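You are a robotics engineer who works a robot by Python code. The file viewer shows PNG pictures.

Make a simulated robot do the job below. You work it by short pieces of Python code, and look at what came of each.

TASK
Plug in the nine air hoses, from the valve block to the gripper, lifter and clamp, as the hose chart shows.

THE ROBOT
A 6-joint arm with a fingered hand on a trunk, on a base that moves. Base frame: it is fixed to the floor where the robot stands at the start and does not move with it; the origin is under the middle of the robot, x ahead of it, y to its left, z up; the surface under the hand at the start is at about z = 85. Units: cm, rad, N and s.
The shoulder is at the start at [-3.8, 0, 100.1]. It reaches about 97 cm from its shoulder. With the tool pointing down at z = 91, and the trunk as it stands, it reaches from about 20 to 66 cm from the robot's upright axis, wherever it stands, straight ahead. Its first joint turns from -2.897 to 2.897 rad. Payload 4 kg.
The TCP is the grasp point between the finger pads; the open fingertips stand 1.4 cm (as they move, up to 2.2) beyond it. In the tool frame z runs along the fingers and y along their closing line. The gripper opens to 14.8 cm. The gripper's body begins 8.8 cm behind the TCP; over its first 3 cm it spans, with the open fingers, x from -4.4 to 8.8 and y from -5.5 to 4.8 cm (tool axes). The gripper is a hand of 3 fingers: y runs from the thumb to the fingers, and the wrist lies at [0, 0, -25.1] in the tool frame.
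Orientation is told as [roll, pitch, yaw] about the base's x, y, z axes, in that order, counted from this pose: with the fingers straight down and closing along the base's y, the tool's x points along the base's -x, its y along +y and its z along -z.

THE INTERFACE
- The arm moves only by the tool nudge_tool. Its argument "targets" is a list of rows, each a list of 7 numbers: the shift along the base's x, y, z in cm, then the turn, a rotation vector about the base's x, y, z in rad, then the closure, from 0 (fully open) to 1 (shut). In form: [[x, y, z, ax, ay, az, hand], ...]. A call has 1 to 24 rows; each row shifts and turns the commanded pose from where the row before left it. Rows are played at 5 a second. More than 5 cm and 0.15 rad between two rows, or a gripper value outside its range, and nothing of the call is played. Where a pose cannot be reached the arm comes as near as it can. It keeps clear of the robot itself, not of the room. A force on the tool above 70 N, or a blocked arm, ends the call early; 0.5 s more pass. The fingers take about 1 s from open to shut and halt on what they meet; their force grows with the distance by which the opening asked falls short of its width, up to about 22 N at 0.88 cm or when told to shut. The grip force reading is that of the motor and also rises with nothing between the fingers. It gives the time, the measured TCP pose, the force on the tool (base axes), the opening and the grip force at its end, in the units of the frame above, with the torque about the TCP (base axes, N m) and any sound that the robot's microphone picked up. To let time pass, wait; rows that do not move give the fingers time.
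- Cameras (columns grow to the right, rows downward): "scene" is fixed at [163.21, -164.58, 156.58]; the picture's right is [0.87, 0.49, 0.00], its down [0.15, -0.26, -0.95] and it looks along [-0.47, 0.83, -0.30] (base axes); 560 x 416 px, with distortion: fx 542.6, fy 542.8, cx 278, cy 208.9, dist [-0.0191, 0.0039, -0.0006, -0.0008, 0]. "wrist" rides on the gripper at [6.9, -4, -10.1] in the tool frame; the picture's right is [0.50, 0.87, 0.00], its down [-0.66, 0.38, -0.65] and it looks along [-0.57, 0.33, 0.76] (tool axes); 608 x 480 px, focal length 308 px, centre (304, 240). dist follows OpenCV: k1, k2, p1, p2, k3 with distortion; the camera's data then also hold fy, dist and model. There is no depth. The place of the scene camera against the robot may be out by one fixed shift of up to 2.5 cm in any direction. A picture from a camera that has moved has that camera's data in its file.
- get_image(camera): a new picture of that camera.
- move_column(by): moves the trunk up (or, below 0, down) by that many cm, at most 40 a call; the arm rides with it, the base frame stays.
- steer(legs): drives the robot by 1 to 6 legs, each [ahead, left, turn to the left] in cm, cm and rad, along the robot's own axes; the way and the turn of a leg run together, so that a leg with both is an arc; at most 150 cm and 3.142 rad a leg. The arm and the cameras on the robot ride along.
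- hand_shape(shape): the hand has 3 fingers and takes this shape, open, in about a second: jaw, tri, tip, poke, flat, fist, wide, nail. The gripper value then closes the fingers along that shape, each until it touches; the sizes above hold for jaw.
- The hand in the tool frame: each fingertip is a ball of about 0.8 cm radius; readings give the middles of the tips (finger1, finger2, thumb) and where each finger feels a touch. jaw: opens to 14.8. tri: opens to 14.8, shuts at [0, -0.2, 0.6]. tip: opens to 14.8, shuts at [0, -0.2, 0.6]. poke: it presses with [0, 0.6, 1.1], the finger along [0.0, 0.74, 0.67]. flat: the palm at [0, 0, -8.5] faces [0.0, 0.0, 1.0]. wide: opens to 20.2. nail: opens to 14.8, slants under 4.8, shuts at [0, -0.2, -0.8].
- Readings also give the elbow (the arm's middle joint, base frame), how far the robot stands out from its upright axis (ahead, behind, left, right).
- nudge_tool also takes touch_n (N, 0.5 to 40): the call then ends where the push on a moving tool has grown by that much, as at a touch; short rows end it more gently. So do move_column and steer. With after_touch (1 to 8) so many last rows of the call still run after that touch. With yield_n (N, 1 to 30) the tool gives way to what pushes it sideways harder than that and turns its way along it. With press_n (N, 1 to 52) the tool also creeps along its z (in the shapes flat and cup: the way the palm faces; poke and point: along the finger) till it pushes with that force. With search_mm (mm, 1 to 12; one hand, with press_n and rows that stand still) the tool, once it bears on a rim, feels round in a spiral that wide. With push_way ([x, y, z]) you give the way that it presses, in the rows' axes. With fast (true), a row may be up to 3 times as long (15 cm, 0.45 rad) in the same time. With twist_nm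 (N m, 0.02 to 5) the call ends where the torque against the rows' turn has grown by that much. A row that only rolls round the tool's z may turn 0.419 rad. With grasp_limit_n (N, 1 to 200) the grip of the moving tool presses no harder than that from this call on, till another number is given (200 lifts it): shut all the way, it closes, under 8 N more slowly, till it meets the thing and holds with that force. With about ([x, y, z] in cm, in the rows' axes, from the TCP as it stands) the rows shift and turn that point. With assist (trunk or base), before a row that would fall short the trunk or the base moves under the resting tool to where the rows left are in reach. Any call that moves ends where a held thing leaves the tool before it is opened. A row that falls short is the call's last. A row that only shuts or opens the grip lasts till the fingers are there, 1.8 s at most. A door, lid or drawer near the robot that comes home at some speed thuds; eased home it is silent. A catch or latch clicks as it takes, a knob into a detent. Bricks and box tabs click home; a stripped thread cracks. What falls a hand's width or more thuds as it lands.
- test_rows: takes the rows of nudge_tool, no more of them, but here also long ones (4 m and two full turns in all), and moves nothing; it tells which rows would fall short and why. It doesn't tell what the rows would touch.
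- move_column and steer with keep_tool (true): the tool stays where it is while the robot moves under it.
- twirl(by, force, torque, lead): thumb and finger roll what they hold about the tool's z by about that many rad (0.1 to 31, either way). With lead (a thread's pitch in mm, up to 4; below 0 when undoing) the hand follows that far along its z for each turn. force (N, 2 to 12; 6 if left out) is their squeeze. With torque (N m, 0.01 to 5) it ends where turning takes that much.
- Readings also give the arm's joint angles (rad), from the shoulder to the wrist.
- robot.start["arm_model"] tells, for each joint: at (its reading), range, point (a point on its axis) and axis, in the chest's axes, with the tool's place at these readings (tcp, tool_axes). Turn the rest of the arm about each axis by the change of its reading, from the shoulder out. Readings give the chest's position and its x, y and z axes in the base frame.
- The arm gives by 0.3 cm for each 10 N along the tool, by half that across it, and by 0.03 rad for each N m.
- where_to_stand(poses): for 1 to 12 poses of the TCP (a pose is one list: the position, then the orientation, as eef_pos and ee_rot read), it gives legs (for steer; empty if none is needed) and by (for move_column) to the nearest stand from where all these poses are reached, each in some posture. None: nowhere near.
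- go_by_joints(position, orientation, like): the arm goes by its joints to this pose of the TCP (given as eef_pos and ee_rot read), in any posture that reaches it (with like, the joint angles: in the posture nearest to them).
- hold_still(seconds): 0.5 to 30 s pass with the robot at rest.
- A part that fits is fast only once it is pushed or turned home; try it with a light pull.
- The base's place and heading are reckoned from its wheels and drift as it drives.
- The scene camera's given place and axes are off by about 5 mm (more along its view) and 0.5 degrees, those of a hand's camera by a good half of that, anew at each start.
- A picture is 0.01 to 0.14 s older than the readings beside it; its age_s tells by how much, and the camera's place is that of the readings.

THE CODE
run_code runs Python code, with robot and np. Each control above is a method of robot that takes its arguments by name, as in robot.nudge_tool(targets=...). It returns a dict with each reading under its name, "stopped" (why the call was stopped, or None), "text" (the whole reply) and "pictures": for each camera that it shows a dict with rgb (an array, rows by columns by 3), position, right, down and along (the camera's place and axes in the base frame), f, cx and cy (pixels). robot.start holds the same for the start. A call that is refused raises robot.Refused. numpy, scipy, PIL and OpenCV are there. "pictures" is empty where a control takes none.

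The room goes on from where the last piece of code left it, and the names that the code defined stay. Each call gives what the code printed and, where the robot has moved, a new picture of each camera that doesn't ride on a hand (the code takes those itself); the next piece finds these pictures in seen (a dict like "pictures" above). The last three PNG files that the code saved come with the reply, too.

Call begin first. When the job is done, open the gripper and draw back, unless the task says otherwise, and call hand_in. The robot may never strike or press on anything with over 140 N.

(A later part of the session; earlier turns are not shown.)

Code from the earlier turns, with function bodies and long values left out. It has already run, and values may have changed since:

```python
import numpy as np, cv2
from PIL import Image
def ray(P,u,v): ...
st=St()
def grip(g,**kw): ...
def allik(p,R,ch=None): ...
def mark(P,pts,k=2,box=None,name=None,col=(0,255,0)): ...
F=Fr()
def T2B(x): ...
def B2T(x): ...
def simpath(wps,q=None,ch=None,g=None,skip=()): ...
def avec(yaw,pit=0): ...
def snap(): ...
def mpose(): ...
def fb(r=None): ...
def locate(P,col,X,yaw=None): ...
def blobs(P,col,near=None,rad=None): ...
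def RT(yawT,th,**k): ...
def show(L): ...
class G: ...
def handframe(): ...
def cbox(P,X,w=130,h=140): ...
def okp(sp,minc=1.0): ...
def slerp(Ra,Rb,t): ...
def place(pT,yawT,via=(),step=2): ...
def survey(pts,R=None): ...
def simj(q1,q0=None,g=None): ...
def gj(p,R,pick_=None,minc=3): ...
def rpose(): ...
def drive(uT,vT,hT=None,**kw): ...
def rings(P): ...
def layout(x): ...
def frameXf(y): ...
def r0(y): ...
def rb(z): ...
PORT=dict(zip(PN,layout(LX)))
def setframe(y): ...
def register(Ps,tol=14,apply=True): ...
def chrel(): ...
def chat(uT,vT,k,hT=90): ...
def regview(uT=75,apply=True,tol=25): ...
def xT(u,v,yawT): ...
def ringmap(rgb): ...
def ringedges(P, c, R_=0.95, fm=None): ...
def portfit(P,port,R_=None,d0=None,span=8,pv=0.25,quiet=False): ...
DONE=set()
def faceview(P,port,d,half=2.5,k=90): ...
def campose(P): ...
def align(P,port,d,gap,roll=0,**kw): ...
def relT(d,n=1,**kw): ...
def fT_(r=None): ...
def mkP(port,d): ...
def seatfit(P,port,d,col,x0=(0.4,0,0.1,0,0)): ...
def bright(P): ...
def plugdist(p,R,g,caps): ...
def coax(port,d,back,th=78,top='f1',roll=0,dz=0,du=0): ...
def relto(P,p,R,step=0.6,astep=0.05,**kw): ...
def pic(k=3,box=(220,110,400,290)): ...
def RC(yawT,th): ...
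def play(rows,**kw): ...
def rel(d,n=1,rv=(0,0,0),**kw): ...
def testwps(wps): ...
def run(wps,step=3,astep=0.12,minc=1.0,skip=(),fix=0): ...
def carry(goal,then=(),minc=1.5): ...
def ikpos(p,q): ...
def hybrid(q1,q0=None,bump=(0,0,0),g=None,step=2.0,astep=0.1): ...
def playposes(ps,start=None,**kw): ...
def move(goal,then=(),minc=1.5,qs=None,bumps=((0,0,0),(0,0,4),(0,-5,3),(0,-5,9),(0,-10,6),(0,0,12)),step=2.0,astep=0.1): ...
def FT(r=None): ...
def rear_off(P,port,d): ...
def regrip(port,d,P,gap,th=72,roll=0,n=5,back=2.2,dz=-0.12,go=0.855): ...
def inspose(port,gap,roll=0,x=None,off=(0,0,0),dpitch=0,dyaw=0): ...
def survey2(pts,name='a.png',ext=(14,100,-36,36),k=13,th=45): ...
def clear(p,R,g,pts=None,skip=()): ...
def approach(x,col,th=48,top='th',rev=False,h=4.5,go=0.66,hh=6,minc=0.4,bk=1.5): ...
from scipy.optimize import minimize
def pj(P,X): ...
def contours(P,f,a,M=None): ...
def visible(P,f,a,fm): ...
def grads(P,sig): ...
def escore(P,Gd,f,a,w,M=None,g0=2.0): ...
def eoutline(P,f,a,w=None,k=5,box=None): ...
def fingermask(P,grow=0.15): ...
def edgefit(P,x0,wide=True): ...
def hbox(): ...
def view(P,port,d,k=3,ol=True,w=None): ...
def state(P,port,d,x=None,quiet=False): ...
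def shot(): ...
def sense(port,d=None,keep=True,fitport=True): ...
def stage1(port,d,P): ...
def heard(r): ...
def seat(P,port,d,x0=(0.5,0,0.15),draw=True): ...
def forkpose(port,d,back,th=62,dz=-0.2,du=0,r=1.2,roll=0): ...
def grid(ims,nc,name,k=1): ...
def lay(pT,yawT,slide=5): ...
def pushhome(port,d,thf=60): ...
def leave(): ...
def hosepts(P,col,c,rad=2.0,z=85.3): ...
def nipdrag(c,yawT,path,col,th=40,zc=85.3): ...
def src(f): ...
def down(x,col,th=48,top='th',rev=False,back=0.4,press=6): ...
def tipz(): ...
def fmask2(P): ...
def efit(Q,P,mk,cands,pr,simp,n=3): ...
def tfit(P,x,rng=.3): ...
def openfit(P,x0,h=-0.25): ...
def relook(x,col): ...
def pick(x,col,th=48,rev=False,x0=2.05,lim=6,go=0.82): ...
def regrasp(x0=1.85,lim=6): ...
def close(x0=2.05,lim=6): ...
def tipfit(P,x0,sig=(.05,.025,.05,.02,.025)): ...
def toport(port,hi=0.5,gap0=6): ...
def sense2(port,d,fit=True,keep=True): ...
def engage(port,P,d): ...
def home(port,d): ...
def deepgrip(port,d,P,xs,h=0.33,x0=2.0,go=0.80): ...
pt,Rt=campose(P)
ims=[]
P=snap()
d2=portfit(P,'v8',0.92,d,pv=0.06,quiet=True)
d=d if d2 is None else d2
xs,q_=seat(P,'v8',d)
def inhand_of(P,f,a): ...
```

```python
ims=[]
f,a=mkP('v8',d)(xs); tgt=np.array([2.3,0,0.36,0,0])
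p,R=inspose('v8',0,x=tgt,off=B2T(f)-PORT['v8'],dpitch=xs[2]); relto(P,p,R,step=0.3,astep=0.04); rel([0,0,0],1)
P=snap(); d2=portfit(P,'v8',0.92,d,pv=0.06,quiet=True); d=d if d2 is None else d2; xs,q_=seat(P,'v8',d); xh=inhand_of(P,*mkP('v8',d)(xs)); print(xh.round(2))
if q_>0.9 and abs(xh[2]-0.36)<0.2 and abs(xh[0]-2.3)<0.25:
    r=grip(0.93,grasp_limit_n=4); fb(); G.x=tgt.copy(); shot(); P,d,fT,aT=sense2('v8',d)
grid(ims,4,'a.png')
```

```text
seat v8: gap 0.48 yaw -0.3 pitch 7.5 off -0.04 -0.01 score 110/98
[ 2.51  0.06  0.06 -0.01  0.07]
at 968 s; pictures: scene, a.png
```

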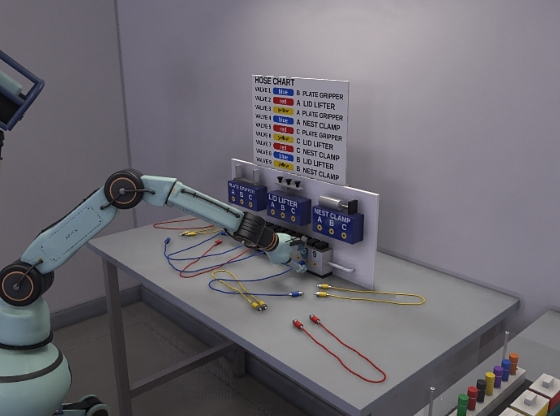

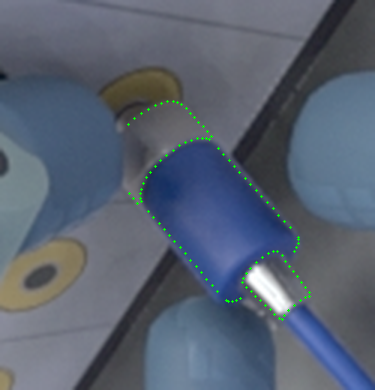

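```python
ims=[]
relT([-0.05,0.17,-0.3],2); rel([0,0,0],1)
r=grip(0.93,grasp_limit_n=4); fb(); G.x=np.array([2.3,0,0.33,0,0.03]); shot(); P,d,fT,aT=sense2('v8',d)
pt,Rt=campose(P); print([ (B2T(pt+Rt@t)-PORT['v8']-d).round(2) for t in P['tips']])
grid(ims,4,'a.png')
```

```text
r [1.472 1.528 1.721] z [0.54 0.5  0.6 ] w 1.81 gf 3.6 F [1.2, 1.0, 1.9] touch [[0.67, 0.65, 0.35], [-0.68, 0.7, 0.35], [-0.01, -1.19, 0.92]] [] None
   inhand [ 2.244 -0.005  0.474 -0.004  0.04 ] 92
   gap 0.51 tip -0.05 0.01 rear -0.07 -0.31 yaw -0.4 pitch 5.8 | d [0.15 0.08 0.18] x [ 2.24 -0.    0.47 -0.    0.04] s 94 F [-0.1  0.2  0.5]
[array([ 1.27, -2.64, -0.65]), array([-1.39, -2.76, -0.75]), array([-0.14, -1.14,  1.13])]
at 970 s; pictures: scene, a.png
```

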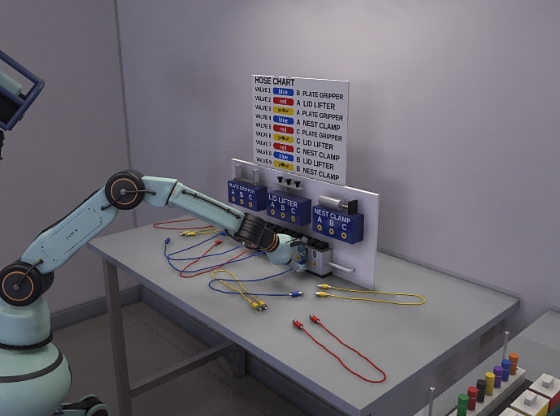

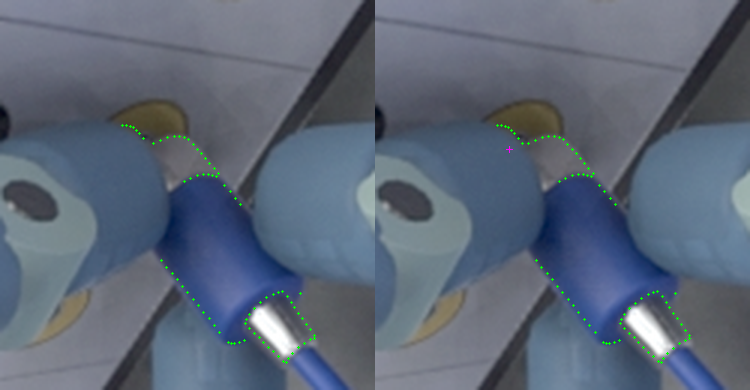

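```python
ims=[]
grip(1.0,grasp_limit_n=10); P,d,fT,aT=sense2('v8',d)
p,R=inspose('v8',0.48,off=d); relto(P,p,R,step=0.15,astep=0.04); P,d,fT,aT=sense2('v8',d)
try: d=home('v8',d); print(DONE)
finally: grid(ims,4,'a.png')
```

```text
gap 0.51 tip -0.06 0.02 rear -0.10 -0.27 yaw -0.6 pitch 5.4 | d [0.12 0.06 0.12] x [ 2.25  0.01  0.5  -0.01  0.03] s 83 F [-0.2  1.1  1.6]
   gap 0.53 tip -0.05 0.00 rear -0.02 0.00 yaw 0.6 pitch -0.0 | d [0.13 0.04 0.15] x [2.22 0.02 0.49 0.   0.04] s 82 F [-0.5  1.7  3.2]
   push [[-2, -1, 2], [-2, -5, 3], [-1, -8, 3], [0, -10, 2], [0, -14, 2], [-2, -16, 0], [1, -14, 0], ['heard: snap']] [0.04 0.91 0.28] None
   pull [-4.4, -1.6, 2.2, 4.3]
   seat v8: gap 0.03 yaw 0.0 pitch -0.7 off -0.08 0.00 score 96/88
{'v8', 'v2', 'v4', 'v1'}
at 985 s; pictures: scene, a.png
```

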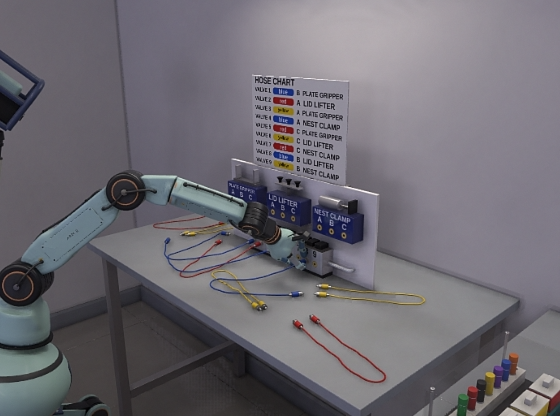

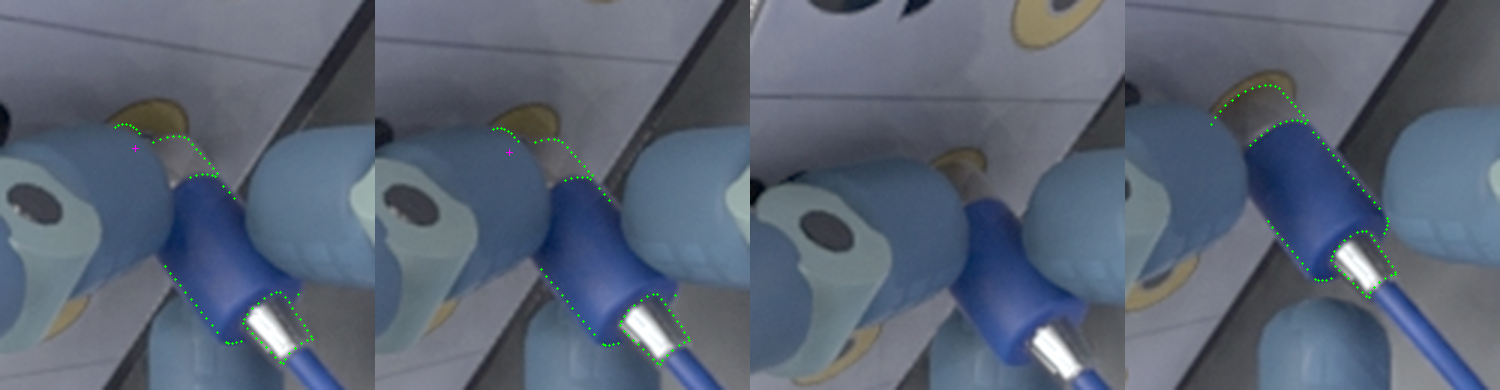

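```python
def seat2(P,port,d,g0=0.5,gs=0.07,draw=True):
    mk=mkP(port,d); cands=[np.array([g_,yw,pt,0,0]) for g_ in (g0-.15,g0,g0+.15) for yw in (-.2,-.1,0,.1,.2) for pt in (-.07,0,.07,.14,.21,.28,.35)]
    fm=fmask2(P); G1,G2=grads(P,1.4),grads(P,0.8)
    def vis(x):
        w=visible(P,*mk(x),fm); w[contours(P,*mk(x))[2]=='stem']=0; return w
    pr=lambda x:0.5*((x[3]/0.04)**2+(x[4]/0.04)**2)+((x[0]-g0)/gs)**2
    c=sorted([(-escore(P,G1,*mk(x),vis(x))+pr(x),x) for x in cands],key=lambda t:t[0]); o=[]
    for _,x in c[:3]:
        w=vis(x)
        for Gd,s in ((G1,1),(G2,.5)):
            r=minimize(lambda x:-escore(P,Gd,*mk(x),w)+pr(x),x,method='Nelder-Mead',options=dict(initial_simplex=x+np.vstack([np.zeros(5),np.eye(5)*np.array([.06,.03,.03,.04,.04])*s]),xatol=3e-3,fatol=.05,maxfev=200)); x=r.x
        o.append((r.fun,x,w))
    s_,x,w=min(o,key=lambda t:t[0])
    print('   seat %s: gap %.2f yaw %.1f pitch %.1f off %.2f %.2f score %.0f/%.0f'%(port,x[0],np.degrees(x[1]),np.degrees(x[2]),x[3],x[4],-s_,w.sum()),'inhand',inhand_of(P,*mk(x)).round(2))
    if draw: ims.append(eoutline(P,*mk(x),w,3,cbox(P,T2B(PORT[port]+d+[0,-1.8,0]),125,130)))
    return x,-s_/max(w.sum(),1)
def refit(P,port,d,pv=0.06):
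    d2=portfit(P,port,0.92,d,pv=pv,quiet=True); return d2 if d2 is not None and np.linalg.norm(d2-d)<0.35 else d
def deepen(port,d,go=0.81,pre=True):
    if pre:
        for i in range(3):
            if -FT()[1]>2.0: break
            relT([0,0.13,0],1); rel([0,0,0],2)
        print('   engaged F',FT().round(1))
        st.g=go; rel([0,0,0],2); relT([0,-(2.45-G.x[0])-0.1,0],2); rel([0,0,0],1)
    for it in range(3):
        P=snap(); d=refit(P,port,d); xs,q_=seat2(P,port,d,draw=it!=1); assert q_>0.75 and 0.2<xs[0]<0.9,'plug not seen in the port'
        f,a=mkP(port,d)(xs); tgt=np.array([2.3,0,0.33,np.clip(xs[1],-.2,.2)*.5,xs[2]*.5]); xh=inhand_of(P,f,a)
        if it and np.all(np.abs(xh-tgt)[:3]<[.14,.15,.12]): break
        p,R=inspose(port,0,x=tgt,off=B2T(f)-PORT[port],dpitch=xs[2],dyaw=xs[1])
        if it==0: relto(P,p,R,step=0.3,astep=0.04)
        else:
            c=campose(P)[1]@handframe()[1]@((xh-tgt)[:3]); rel(c*0.85,2)
        rel([0,0,0],1)
    r=grip(0.93,grasp_limit_n=4); r=grip(1.0,grasp_limit_n=9); G.x=np.array([2.25,0,0.42,0,xs[2]*.3]); fb()
    P=snap(); G.x,G.s,w=edgefit(P,G.x); d=refit(P,port,d); fT,aT=state(P,port,d); ims.append(view(P,port,d,w=w))
    assert G.x[2]>0.15 and G.x[0]>1.9 and -fT[1]<0.85,'poor regrasp'
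    p,R=inspose(port,min(0.5,-fT[1]),off=d+[(fT+aT*.5)[0],0,(fT+aT*.5)[2]]*np.array([.5,0,.5])); relto(P,p,R,step=0.15,astep=0.04)
    P,d,fT,aT=sense2(port,d)
    return d
def insert(port,**k):
    P,d=toport(port,**k); P,d=engage(port,P,d); G.d=d; d=deepen(port,d); G.d=d; d=home(port,d); print(sorted(DONE)); return d
close.__defaults__=(2.05,5); pick.__defaults__=(48,False,1.85,5,0.82)
leave(); relT([0,-5,6],3)
Ps=survey2([(105,-14,106),(85,-18,106),(60,-16,106)],ext=(35,135,-36,15),k=13)
```

```text
move [0.83 0.19 1.41 0.28 0.61 1.94] (11.97, 'tip2', 'clamp') (0, 0, 0) cost 1.2 up -0.71
Traceback (most recent call last):
  File "code136", line 45, in <module>
    Ps=survey2([(105,-14,106),(85,-18,106),(60,-16,106)],ext=(35,135,-36,15),k=13)
  File "code75", line 13, in survey2
    move((T2B([u,v,z]),RC(yw,th)),step=3,astep=0.13,minc=2)
    ~~~~^^^^^^^^^^^^^^^^^^^^^^^^^^^^^^^^^^^^^^^^^^^^^^^^^^^
  File "code72", line 39, in move
    assert opts,'no move'
           ^^^^
AssertionError: no move
at 992 s; pictures: scene
```

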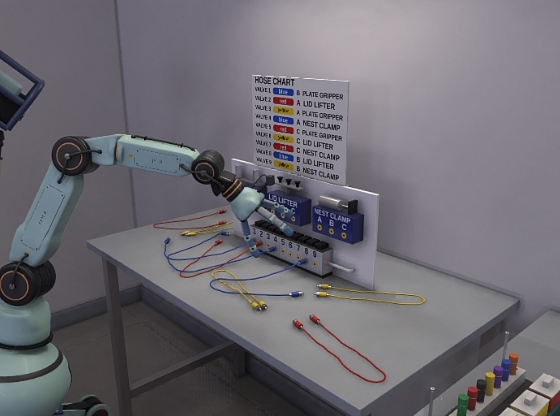

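```python
Ps=survey2([(105,-14,106),(86,-12,106),(60,-14,106)],ext=(35,135,-36,15),k=13)
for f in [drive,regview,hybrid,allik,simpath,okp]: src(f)
```

```text
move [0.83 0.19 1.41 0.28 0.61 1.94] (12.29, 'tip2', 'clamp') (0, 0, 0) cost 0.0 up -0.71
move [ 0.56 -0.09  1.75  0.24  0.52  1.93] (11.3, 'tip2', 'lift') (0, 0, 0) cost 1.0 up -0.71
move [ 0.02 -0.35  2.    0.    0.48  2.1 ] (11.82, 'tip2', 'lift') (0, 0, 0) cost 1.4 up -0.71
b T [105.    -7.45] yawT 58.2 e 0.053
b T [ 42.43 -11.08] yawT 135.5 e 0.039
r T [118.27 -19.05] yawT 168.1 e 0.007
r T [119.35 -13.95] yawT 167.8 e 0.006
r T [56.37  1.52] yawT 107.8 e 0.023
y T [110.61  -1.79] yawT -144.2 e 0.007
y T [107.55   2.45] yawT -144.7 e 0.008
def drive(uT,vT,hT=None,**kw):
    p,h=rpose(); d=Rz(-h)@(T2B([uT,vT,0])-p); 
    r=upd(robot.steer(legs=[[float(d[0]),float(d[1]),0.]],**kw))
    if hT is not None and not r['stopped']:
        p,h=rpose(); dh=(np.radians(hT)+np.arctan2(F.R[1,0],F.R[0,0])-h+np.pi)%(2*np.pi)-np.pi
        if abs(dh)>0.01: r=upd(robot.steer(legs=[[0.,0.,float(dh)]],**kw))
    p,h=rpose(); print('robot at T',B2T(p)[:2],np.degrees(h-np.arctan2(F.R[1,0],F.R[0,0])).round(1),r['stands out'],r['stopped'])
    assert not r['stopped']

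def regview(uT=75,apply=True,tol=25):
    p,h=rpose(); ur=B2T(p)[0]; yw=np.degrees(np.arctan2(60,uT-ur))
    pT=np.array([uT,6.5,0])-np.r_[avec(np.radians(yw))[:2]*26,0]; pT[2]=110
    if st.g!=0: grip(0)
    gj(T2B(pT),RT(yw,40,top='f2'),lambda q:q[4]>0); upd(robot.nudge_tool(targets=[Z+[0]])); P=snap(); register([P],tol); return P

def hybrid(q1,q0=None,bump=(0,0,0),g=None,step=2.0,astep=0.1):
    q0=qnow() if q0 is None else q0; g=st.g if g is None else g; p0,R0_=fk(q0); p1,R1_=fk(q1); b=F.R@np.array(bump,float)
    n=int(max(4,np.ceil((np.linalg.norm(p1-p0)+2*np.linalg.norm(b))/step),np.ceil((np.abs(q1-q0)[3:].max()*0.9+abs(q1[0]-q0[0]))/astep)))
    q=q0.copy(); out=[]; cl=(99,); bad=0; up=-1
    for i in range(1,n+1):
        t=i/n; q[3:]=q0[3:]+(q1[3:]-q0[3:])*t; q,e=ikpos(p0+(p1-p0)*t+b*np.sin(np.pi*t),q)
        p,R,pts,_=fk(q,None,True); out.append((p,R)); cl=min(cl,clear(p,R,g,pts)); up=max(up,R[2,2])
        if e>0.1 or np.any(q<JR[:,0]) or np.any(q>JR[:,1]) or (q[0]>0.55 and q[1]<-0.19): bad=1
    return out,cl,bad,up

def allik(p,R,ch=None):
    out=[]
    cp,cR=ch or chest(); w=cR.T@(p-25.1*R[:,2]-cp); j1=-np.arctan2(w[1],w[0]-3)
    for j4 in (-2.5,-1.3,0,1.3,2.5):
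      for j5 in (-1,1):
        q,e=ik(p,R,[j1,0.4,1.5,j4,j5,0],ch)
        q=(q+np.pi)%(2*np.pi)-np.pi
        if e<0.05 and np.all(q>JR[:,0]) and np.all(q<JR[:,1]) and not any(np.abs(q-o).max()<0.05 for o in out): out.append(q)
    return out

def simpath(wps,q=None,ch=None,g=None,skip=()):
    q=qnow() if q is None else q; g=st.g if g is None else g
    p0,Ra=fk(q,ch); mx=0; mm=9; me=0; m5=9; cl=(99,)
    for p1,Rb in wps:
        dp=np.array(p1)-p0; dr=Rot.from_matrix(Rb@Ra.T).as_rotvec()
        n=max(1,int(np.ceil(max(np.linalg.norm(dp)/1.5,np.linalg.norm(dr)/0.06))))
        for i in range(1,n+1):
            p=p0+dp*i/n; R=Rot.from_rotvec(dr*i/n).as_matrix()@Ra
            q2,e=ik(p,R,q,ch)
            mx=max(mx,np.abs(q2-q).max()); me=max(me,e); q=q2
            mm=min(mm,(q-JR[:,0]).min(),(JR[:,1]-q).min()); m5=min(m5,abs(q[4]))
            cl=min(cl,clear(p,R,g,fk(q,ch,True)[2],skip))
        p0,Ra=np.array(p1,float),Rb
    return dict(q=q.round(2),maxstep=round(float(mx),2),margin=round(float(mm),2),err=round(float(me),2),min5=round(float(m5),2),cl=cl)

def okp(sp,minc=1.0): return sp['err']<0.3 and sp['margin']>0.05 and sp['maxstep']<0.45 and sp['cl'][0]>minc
at 997 s; pictures: scene, a.png
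```

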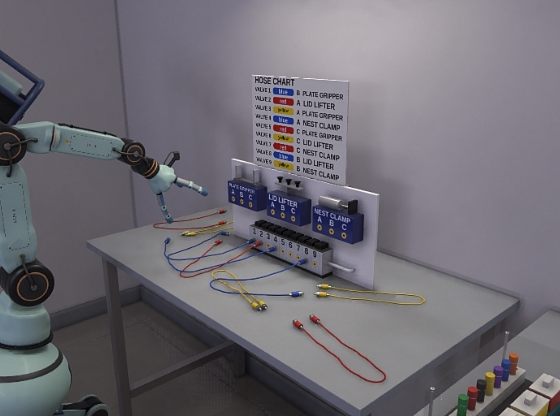

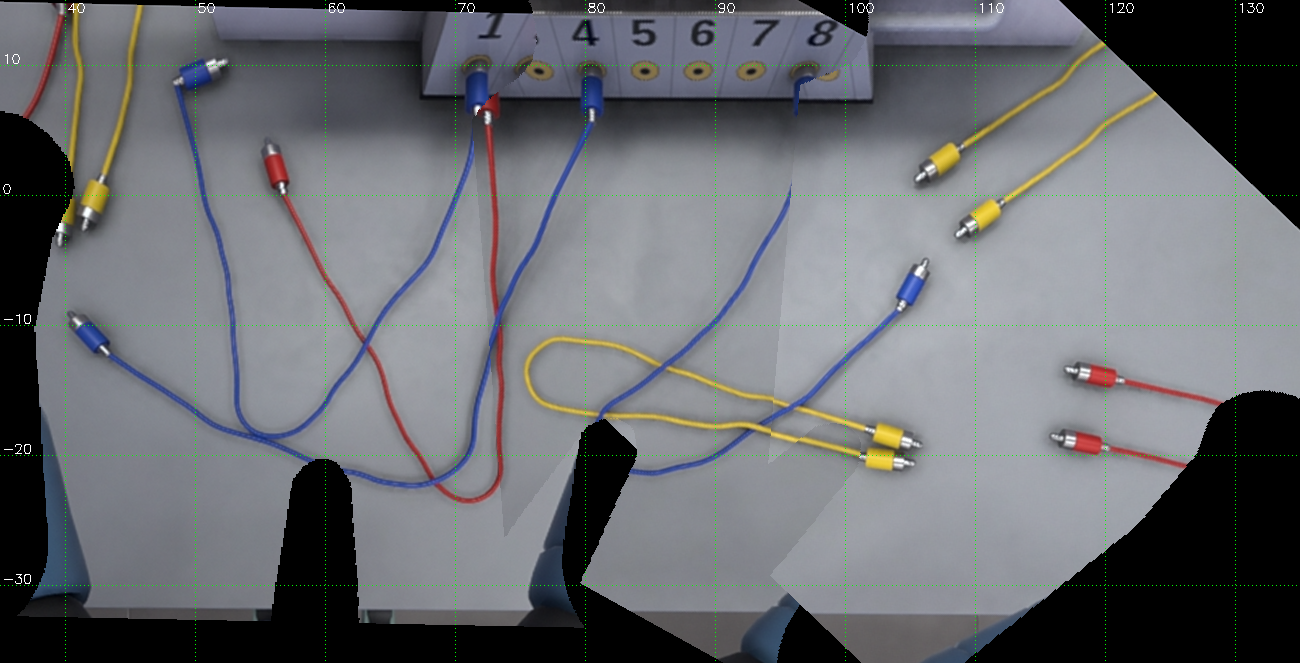

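```python
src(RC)
def look(u,v,dist=17,th=35,yaw=None,g=0.3):
    # camera axis aimed at table point (u,v)
    p,h=rpose(); ur,vr=B2T(p)[:2]; yw=np.degrees(np.arctan2(v-vr,u-ur)) if yaw is None else yaw
    R=RC(yw,th); cam=T2B([u,v,85.5])-R@np.array([-0.57,0.33,0.76])*dist-R@np.array([-0.66,0.38,-0.65])*(-0.2*dist)
    pt=cam-R@np.array([6.9,-4,-10.1])
    if st.g!=g and g>st.g: grip(g)
    move((pt,R),step=3,astep=0.13,minc=2)
    if st.g!=g: grip(g)
    return snap()
P=look(93,-17,22,th=45)
Image.fromarray(bright(P)['rgb']).resize((1216,960),Image.BICUBIC).save('b.png')
```

```text
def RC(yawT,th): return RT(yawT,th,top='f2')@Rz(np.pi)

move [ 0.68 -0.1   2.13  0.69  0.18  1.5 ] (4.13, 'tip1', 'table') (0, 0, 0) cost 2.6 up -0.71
at 1002 s; pictures: scene, b.png
```

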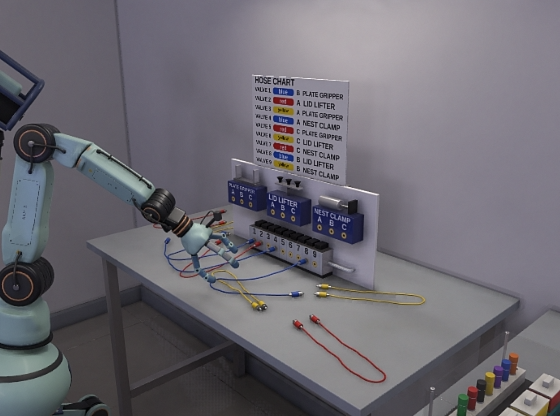

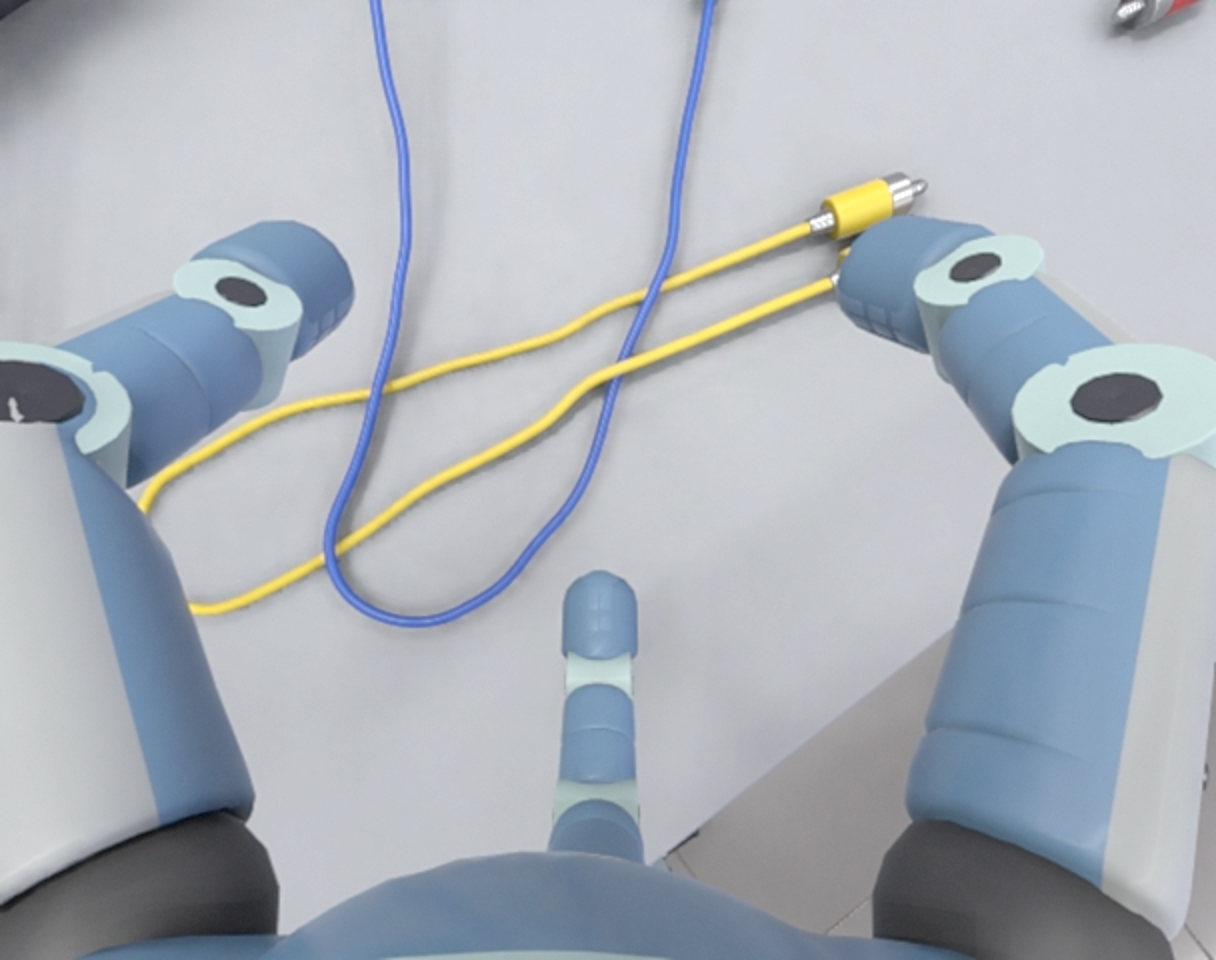

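```python
def onplane(P,px,z=85.3):
    d_=ray(P,*px); return B2T(P['position']+d_*(z-P['position'][2])/d_[2])
for px in ((370,130),(380,158),(400,116),(410,145)): print(onplane(P,px).round(2))
def poke(c,path,yaw=None,th=28,g=0.5,k=1,hover=3):
    p,h=rpose(); ur,vr=B2T(p)[:2]; yw=np.degrees(np.arctan2(c[1]-vr,c[0]-ur)) if yaw is None else yaw
    R=RC(yw,th); grip(g); t=np.mean([np.array(rel([0,0,0],1)['fingertips'][k]) for i in range(2)],0)
    pp=lambda c,z: T2B([c[0],c[1],z])-R@t
    move((pp(c,85.8+hover+4),R),then=[(pp(c,86.5),R)],step=3,astep=0.13); run([(pp(c,85.8+1.2),R)],minc=0.1,fix=1,skip=('table',))
    P=snap(); ims.append(mark(P,[T2B([c[0],c[1],85.3])],2,(200,200,420,400)))
    r=rel([0,0,-1.8],6,touch_n=1.5); print('poke touch',(mpose()[0]-pp(c,85.8)).round(2),r['force'],r.get('touch'))
    assert (mpose()[0]-pp(c,85.8))[2]<0.45,'on something'
    rel([0,0,0.08],1)
    for dlt in path:
        r=relT(list(dlt)+[0],min(24,int(np.linalg.norm(dlt)/0.8)+1)); print(FT().round(1),r['stopped']); assert not r['stopped']
    ims.append(mark(snap(),[],1,(100,60,540,460)))
    dl=np.array(path[-1],float); dl/=np.linalg.norm(dl); relT([-0.5*dl[0],-0.5*dl[1],0.3],1); rel([0,0,5],3)
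c=(onplane(P,(385,123))+onplane(P,(395,151)))/2; print(c)
ims=[]
try: poke(c,[(-0.7,-4.5)]); ims.append(mark(snap(),[],1,(100,60,540,460)))
finally: grid(ims,3,'a.png')
```

```text
[ 99.16 -17.27  85.3 ]
[ 98.45 -19.36  85.3 ]
[101.57 -17.77  85.3 ]
[100.79 -19.92  85.3 ]
[100.003 -18.565  85.3  ]
move [0.8  0.3  1.43 0.23 0.78 1.98] (5.4, 'tip1', 'table') (0, 0, 0) cost 2.8 up -0.74
poke touch [-0.13 -0.14  0.03] [0.7, -1.0, 2.1] [None, [-3.97, 2.08, 1.47], None]
[-0.2  0.8  2.8] None
at 1013 s; pictures: scene, a.png
```

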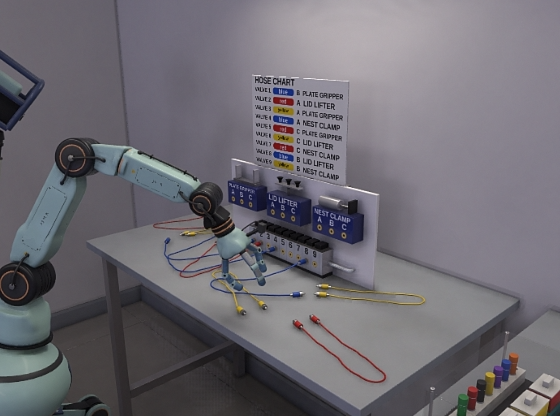

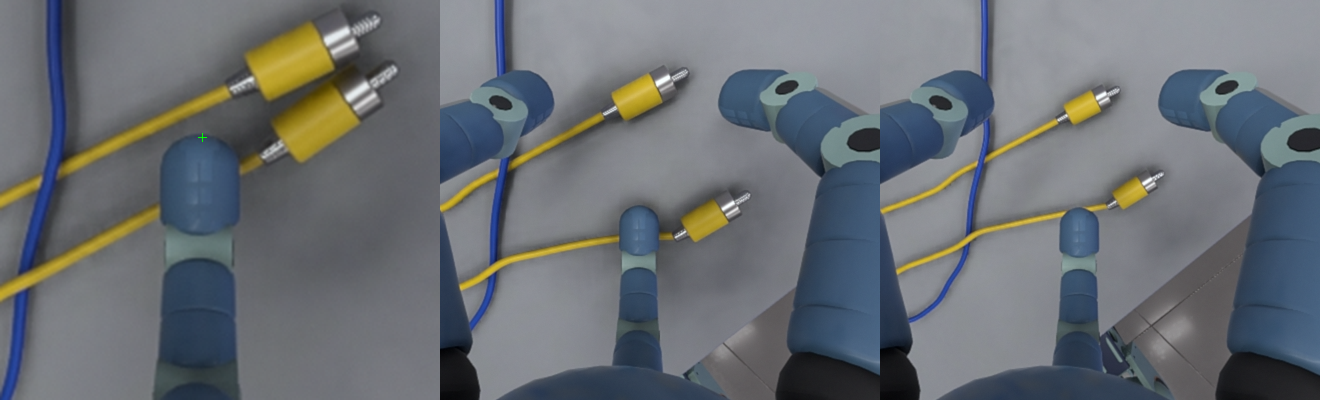

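```python
def find(P,col,cT,rad=3):
    bl=blobs(P,col,T2B([cT[0],cT[1],85])[:2],rad); x,e=locate(P,col,bl[0][:2]); x,s,w=tfit(P,x); show([(x,s/w.sum())]); return x
P=snap(); x=find(P,'y',(102,-24.5)); x_=find(P,'y',(103.3,-18.6),2)
ims=[]
try: x,e=approach(x,'y'); pick(x,'y')
finally: grid(ims,4,'a.png')
```

```text
T [101.81 -24.73] yawT -12.8 e 0.95
T [103.41 -18.3 ] yawT -16.6 e 1.078
move [ 0.43  0.18  1.71  2.27 -1.05  1.83] (5.76, 'tip1', 'table') (0, 0, 0) cost 4.4 up -0.54
T [101.74 -24.7 ] yawT -13.8 e 0.019
T [101.72 -24.76] yawT -7.9 e 1.278
  hover fit [-0.05 -0.06 -0.  ] 1.25
  touch at [-0.03  0.06  0.08] [[2.07, 1.79, 1.08], None, None]
  open fit [ 1.89 -0.04 -0.25 -0.05  0.  ] 1.33
  closed 2.03 4.3 [-0.4 -0.3  3.6] [-0.04 -0.01 -0.21]
r [1.516 1.488 1.332] z [0.41 0.43 0.44] w 2.0 gf 5.0 F [0.6, 0.0, -0.1] touch [[0.67, 0.55, 0.51], [-0.69, 0.75, 0.54], None] [] None
   inhand [ 2.01  -0.05   0.18  -0.01   0.028] 113
at 1037 s; pictures: scene, a.png
```

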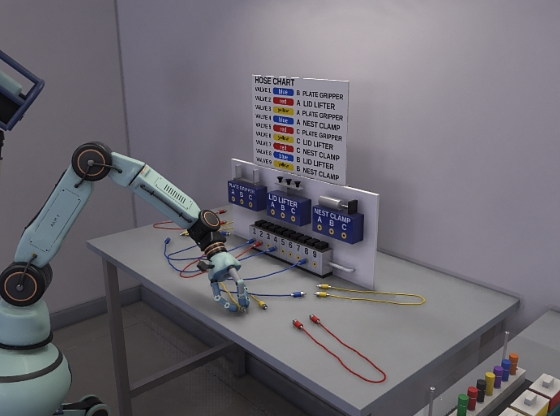

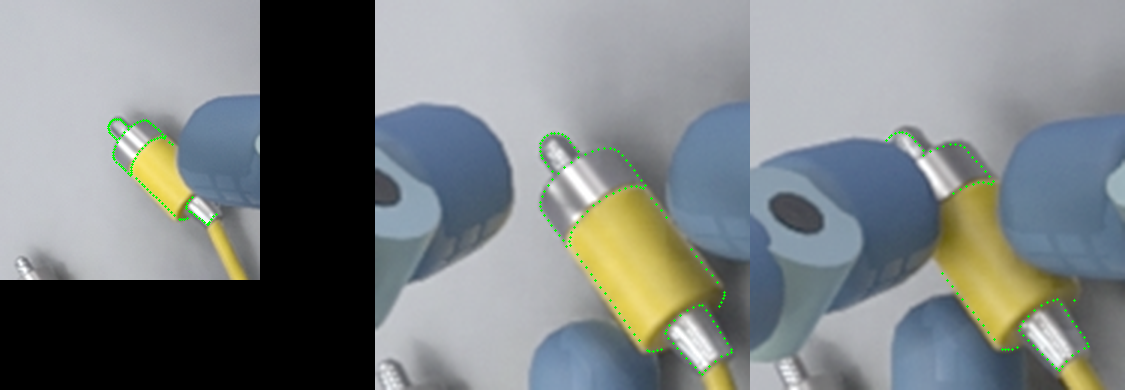

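```python
rel([0,0,4],3)
p,R=mpose(); run([(T2B([119,-20,93]),RT(15,48,top='th'))],step=2,astep=0.08); fb()
ims=[]; shot(); 
Image.fromarray(bright(snap())['rgb']).save('b.png')
```

```text
r [1.516 1.488 1.332] z [0.41 0.43 0.44] w 2.01 gf 5.0 F [0.8, -0.2, -0.9] touch [[0.75, 0.65, 0.48], [-0.73, 0.73, 0.48], None] [] None
   inhand [ 2.027 -0.025  0.104 -0.063  0.065] 134
at 1046 s; pictures: scene, b.png
```

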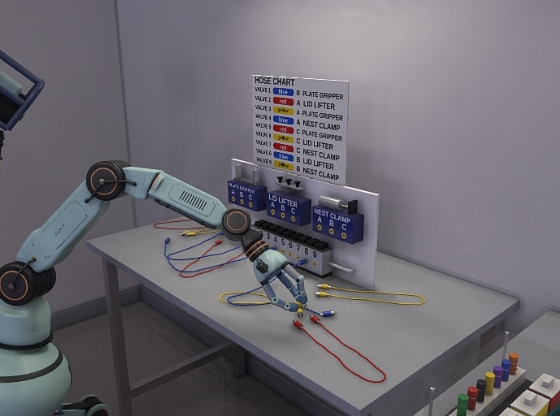

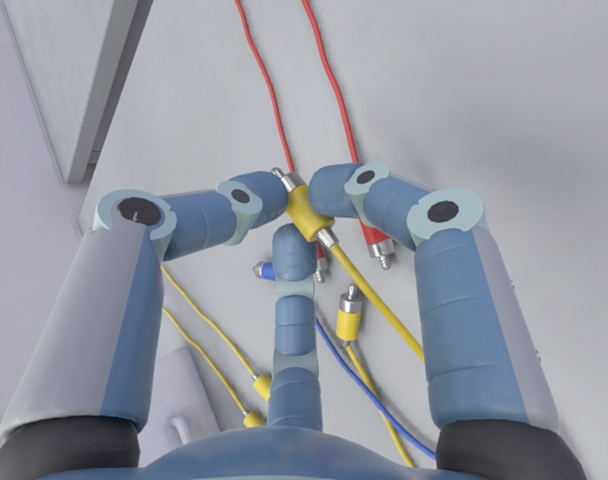

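```python
ims=[]
try: d=insert('v9')
finally: grid(ims,4,'a.png',0.8)
```

```text
move [0.78 0.59 1.19 0.99 0.84 1.8 ] (3.77, 'tip0', 'table') (0, 0, 0) cost 4.4 up -0.55
r [1.516 1.488 1.332] z [0.41 0.43 0.44] w 2.01 gf 4.9 F [0.3, 0.3, -0.8] touch [[0.68, 0.61, 0.51], [-0.67, 0.84, 0.49], None] [] None
   inhand [ 2.069 -0.015  0.027 -0.03   0.086] 98
   port v9 d [0.141 0.126 0.141] R 0.95 {'v9': 36} rms 0.006
   gap 2.51 tip 0.11 -0.05 rear 0.04 -0.06 yaw -1.1 pitch 0.0 | d [0.14 0.13 0.14] x [ 2.08 -0.02  0.04 -0.05  0.08] s 99 F [ 0.6 -0.3 -0.4]
   gap 1.91 tip 0.05 -0.09 rear 0.10 -0.09 yaw 0.8 pitch 0.1 | d [0.15 0.17 0.13] x [ 2.12 -0.04  0.03 -0.04  0.09] s 107 F [-0.8 -0.  -0.8]
   gap 1.31 tip -0.05 0.03 rear -0.05 0.03 yaw -0.1 pitch -0.0 | d [0.18 0.06 0.24] x [ 2.12 -0.04  0.03 -0.04  0.09] s 107 F [-0.1  0.8 -1.3]
   gap 0.72 tip 0.09 -0.00 rear 0.08 -0.00 yaw -0.2 pitch 0.0 | d [0.11 0.11 0.13] x [ 2.12 -0.04  0.03 -0.04  0.09] s 107 F [ 0.1 -1.1  0.3]
   gap 0.66 tip -0.03 0.00 rear -0.04 0.01 yaw -0.1 pitch -0.1 | d [0.18 0.09 0.14] x [ 2.12 -0.04  0.03 -0.04  0.09] s 107 F [ 0.7 -2.  -0.1]
   not in; again
   gap 1.51 tip -0.01 -0.15 rear 0.01 -0.05 yaw 0.4 pitch -1.8 | d [0.15 0.09 0.14] x [ 2.12 -0.05 -0.02 -0.03  0.05] s 98 F [-0.   0.4  0.1]
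   gap 1.44 tip 0.06 -0.00 rear 0.06 0.01 yaw -0.0 pitch -0.2 | d [0.13 0.04 0.21] x [ 2.12 -0.05 -0.02 -0.03  0.05] s 98 F [ 0.1 -0.9 -0.3]
   gap 0.82 tip -0.05 -0.15 rear -0.05 -0.14 yaw -0.2 pitch -0.2 | d [0.21 0.09 0.12] x [ 2.12 -0.05 -0.02 -0.03  0.05] s 98 F [ 0.3 -0.4  0.3]
   gap 0.74 tip -0.05 -0.10 rear -0.06 -0.09 yaw -0.1 pitch -0.2 | d [0.16 0.06 0.13] x [ 2.12 -0.05 -0.02 -0.03  0.05] s 98 F [ 0.3 -0.5  0.2]
   not in; again
   gap 1.52 tip -0.13 -0.19 rear -0.07 -0.16 yaw 1.0 pitch -0.6 | d [0.08 0.08 0.16] x [ 2.14 -0.05 -0.02 -0.01  0.05] s 91 F [ 0.1 -0.2  0.2]
   gap 1.38 tip 0.09 0.01 rear 0.10 0.01 yaw 0.1 pitch -0.1 | d [0.15 0.07 0.16] x [ 2.14 -0.05 -0.02 -0.01  0.05] s 91 F [-0.1 -0.5 -0.6]
   gap 0.72 tip -0.10 0.17 rear -0.09 0.17 yaw 0.1 pitch 0.0 | d [0.12 0.07 0.18] x [ 2.14 -0.05 -0.02 -0.01  0.05] s 91 F [-0.1 -0.1 -0.4]
   engaged F [-0.1 -2.1 -0.2]
   seat v9: gap 0.56 yaw 9.1 pitch -2.1 off -0.00 -0.04 score 64/100 inhand [ 2.57 -0.56 -0.31  0.15  0.01]
Traceback (most recent call last):
  File "code142", line 2, in <module>
    try: d=insert('v9')
           ~~~~~~^^^^^^
  File "code136", line 42, in insert
    P,d=toport(port,**k); P,d=engage(port,P,d); G.d=d; d=deepen(port,d); G.d=d; d=home(port,d); print(sorted(DONE)); return d
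                                                         ~~~~~~^^^^^^^^
  File "code136", line 27, in deepen
    P=snap(); d=refit(P,port,d); xs,q_=seat2(P,port,d,draw=it!=1); assert q_>0.75 and 0.2<xs[0]<0.9,'plug not seen in the port'
                                                                          ^^^^^^^^^^^^^^^^^^^^^^^^^
AssertionError: plug not seen in the port
at 1077 s; pictures: scene, a.png
```

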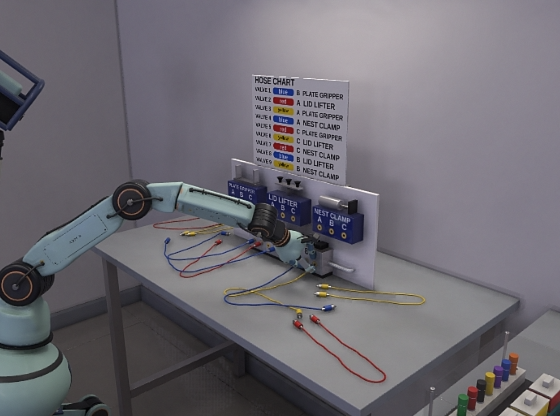

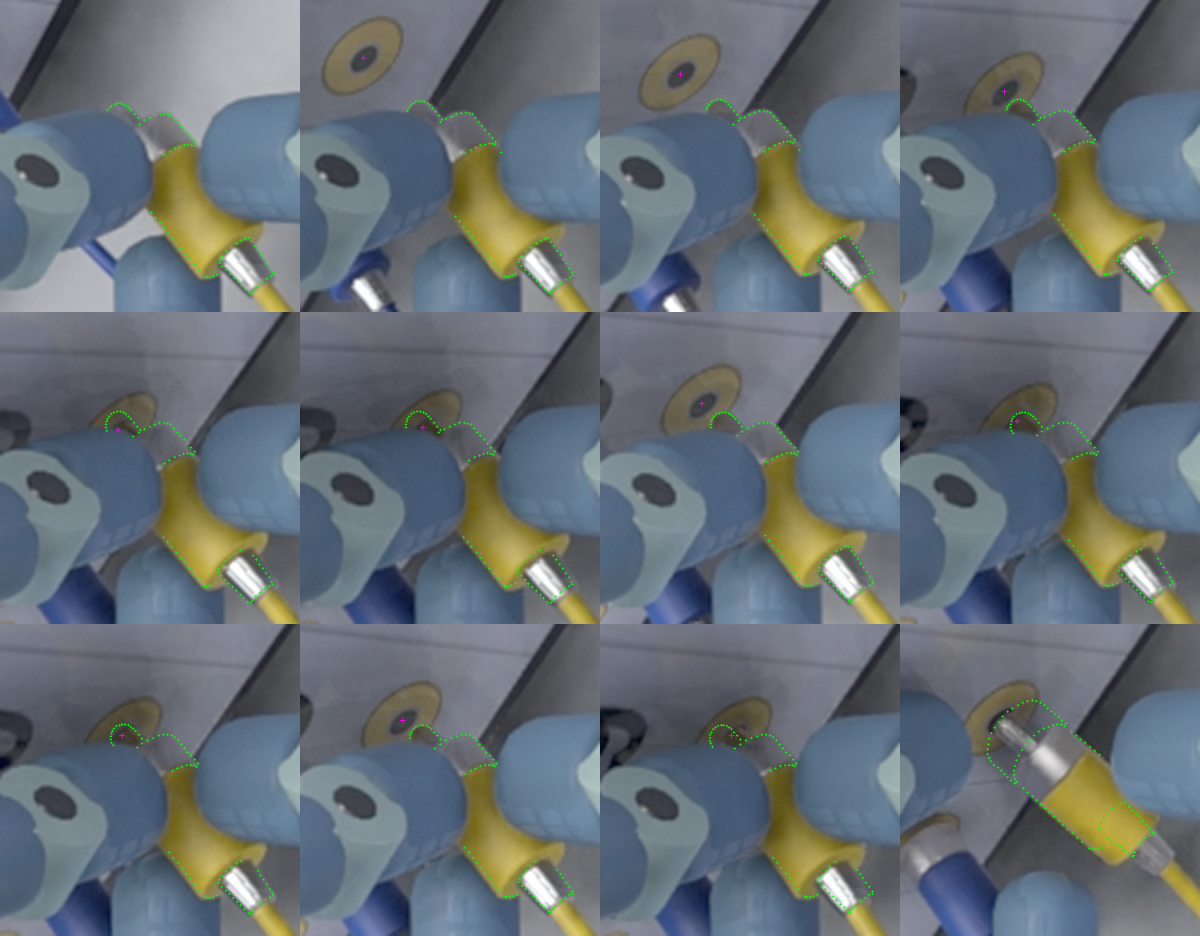

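```python
ims=[]; fb(); P=pic(3,(200,110,420,320)); grid(ims,4,'a.png'); Image.fromarray(bright(P)['rgb']).save('b.png')
```

```text
r [2.175 2.217 2.33 ] z [0.57 0.42 0.72] w 2.82 gf 0.1 F [0.5, -0.1, 0.2] touch None [] None
at 1077 s; pictures: a.png, b.png
```

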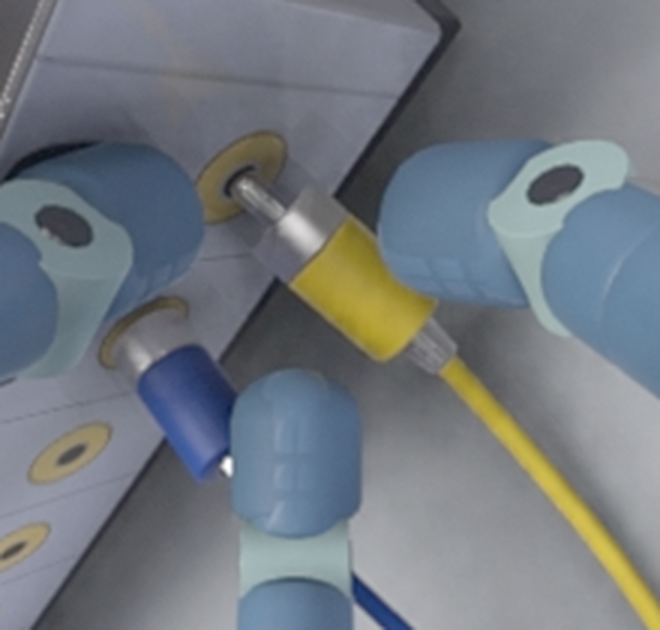

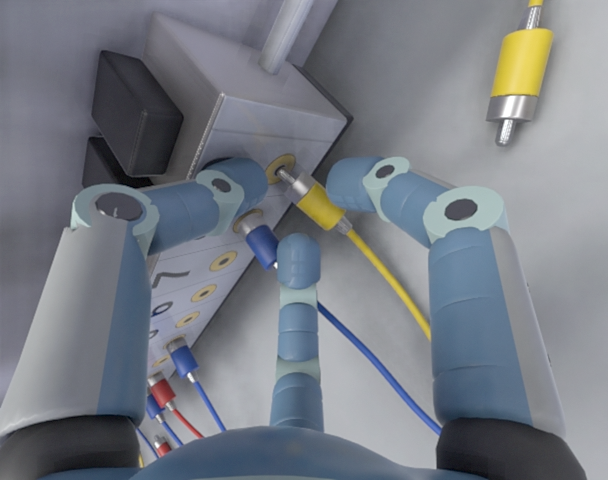

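```python
d=G.d; port='v9'
def mkQ(port,d):
    def mk(x):
        a=F.R@avec(np.pi/2+x[1],x[2]); return T2B(PORT[port]+d+[x[3],x[0],x[4]])-a*0.75,a
    return mk
def hangfit(P,port,d):
    mk=mkQ(port,d); cands=[np.array([g_,yw,pt,0,0]) for g_ in (-.15,0,.15,.3) for yw in (-.3,-.15,0,.15,.3) for pt in (.1,.2,.3,.4,.5,.6,.7)]
    x,s,w=efit(P,P,mk,cands,lambda x:0.5*((x[3]/.05)**2+(x[4]/.06)**2),[.06,.04,.04,.04,.04],n=4)
    print('   hang',x.round(2),round(s),w.sum(),'inhand',inhand_of(P,*mk(x)).round(2)); ims.append(eoutline(P,*mk(x),w,3,cbox(P,T2B(PORT[port]+d+[0,-1.8,-.6]),135,140)))
    return x,s/w.sum()
ims=[]; P=snap(); d=refit(P,port,d); print(d); xq,q_=hangfit(P,port,d); grid(ims,4,'a.png',1.5)
```

```text
[0.162 0.101 0.083]
   hang [-0.25 -0.03  0.36 -0.05 -0.08] 133 126.99999999999999 inhand [ 2.35  0.09 -1.54 -0.05  0.4 ]
at 1077 s; pictures: a.png
```

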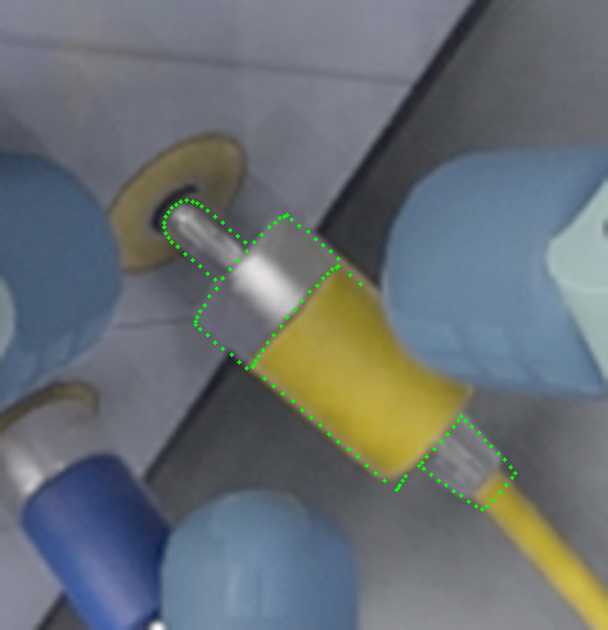

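```python
ims=[]
f,a=mkQ(port,d)(xq); tgt=np.array([2.25,0,0.3,0,0.14])
p,R=inspose(port,0,x=tgt,off=B2T(f)-PORT[port],dpitch=xq[2],dyaw=xq[1]); print(simpath([(p,R)]))
st.g=0.82
relto(P,p+[0,0,0.7],R,step=0.35,astep=0.04); rel([0,0,0],1); fb()
P=snap(); d=refit(P,port,d); xq,q_=hangfit(P,port,d); xh=inhand_of(P,*mkQ(port,d)(xq))
if q_>0.8:
    c=campose(P)[1]@handframe()[1]@((xh-tgt)[:3]); rel(c*0.9,3); rel([0,0,0],1); fb()
    P=snap(); d=refit(P,port,d); xq,q_=hangfit(P,port,d)
grid(ims,4,'a.png',1.2)
```

```text
{'q': array([0.73, 0.64, 1.31, 1.58, 0.67, 1.32]), 'maxstep': 0.14, 'margin': 1.05, 'err': 0.0, 'min5': 0.67, 'cl': (0.04, 'tip2', 'valve')}
r [2.078 1.978 2.18 ] z [0.64 0.46 0.65] w 2.88 gf 0.1 F [0.7, -0.5, 3.1] touch None [] None
   hang [-0.21 -0.07  0.47 -0.08 -0.05] 147 123.9 inhand [ 2.26  0.14 -0.75 -0.03  0.25]
r [2.078 1.971 2.18 ] z [0.64 0.65 0.65] w 2.76 gf 0.0 F [0.8, -1.7, 4.9] touch None [] None
   hang [-0.19 -0.12  0.55  0.08 -0.01] 124 109.0 inhand [ 2.37  0.09 -0.16 -0.08  0.34]
at 1081 s; pictures: scene, a.png
```

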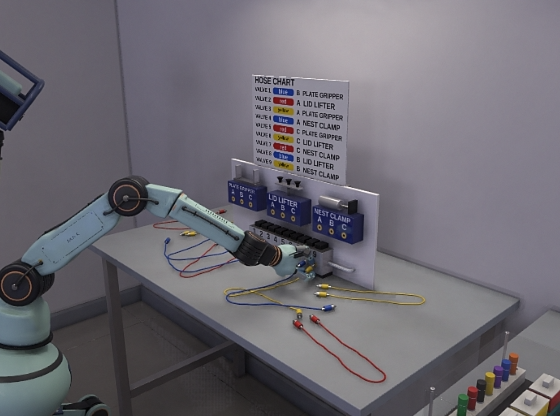

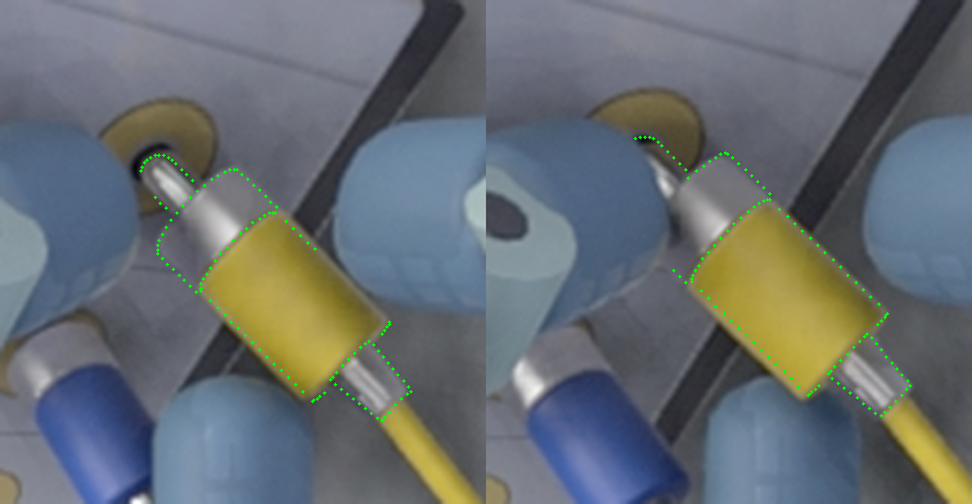

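```python
ims=[]
r=grip(0.92,grasp_limit_n=5); fb(); print(FT())
G.x=np.array([2.3,0,-0.1,0,0.15]); P=shot(); pic(3,(200,110,420,320))
grid(ims,4,'a.png')
```

```text
r [1.598 1.509 1.47 ] z [0.6  0.61 0.45] w 1.71 gf 4.8 F [-0.9, -2.9, 0.6] touch [[0.69, 0.81, 0.57], [-0.7, 0.9, 0.69], [0.1, -1.22, 1.14]] [] None
[ 0.252 -2.47   1.98 ]
   inhand [ 2.473 -0.091 -0.124 -0.039  0.408] 86
at 1082 s; pictures: scene, a.png
```

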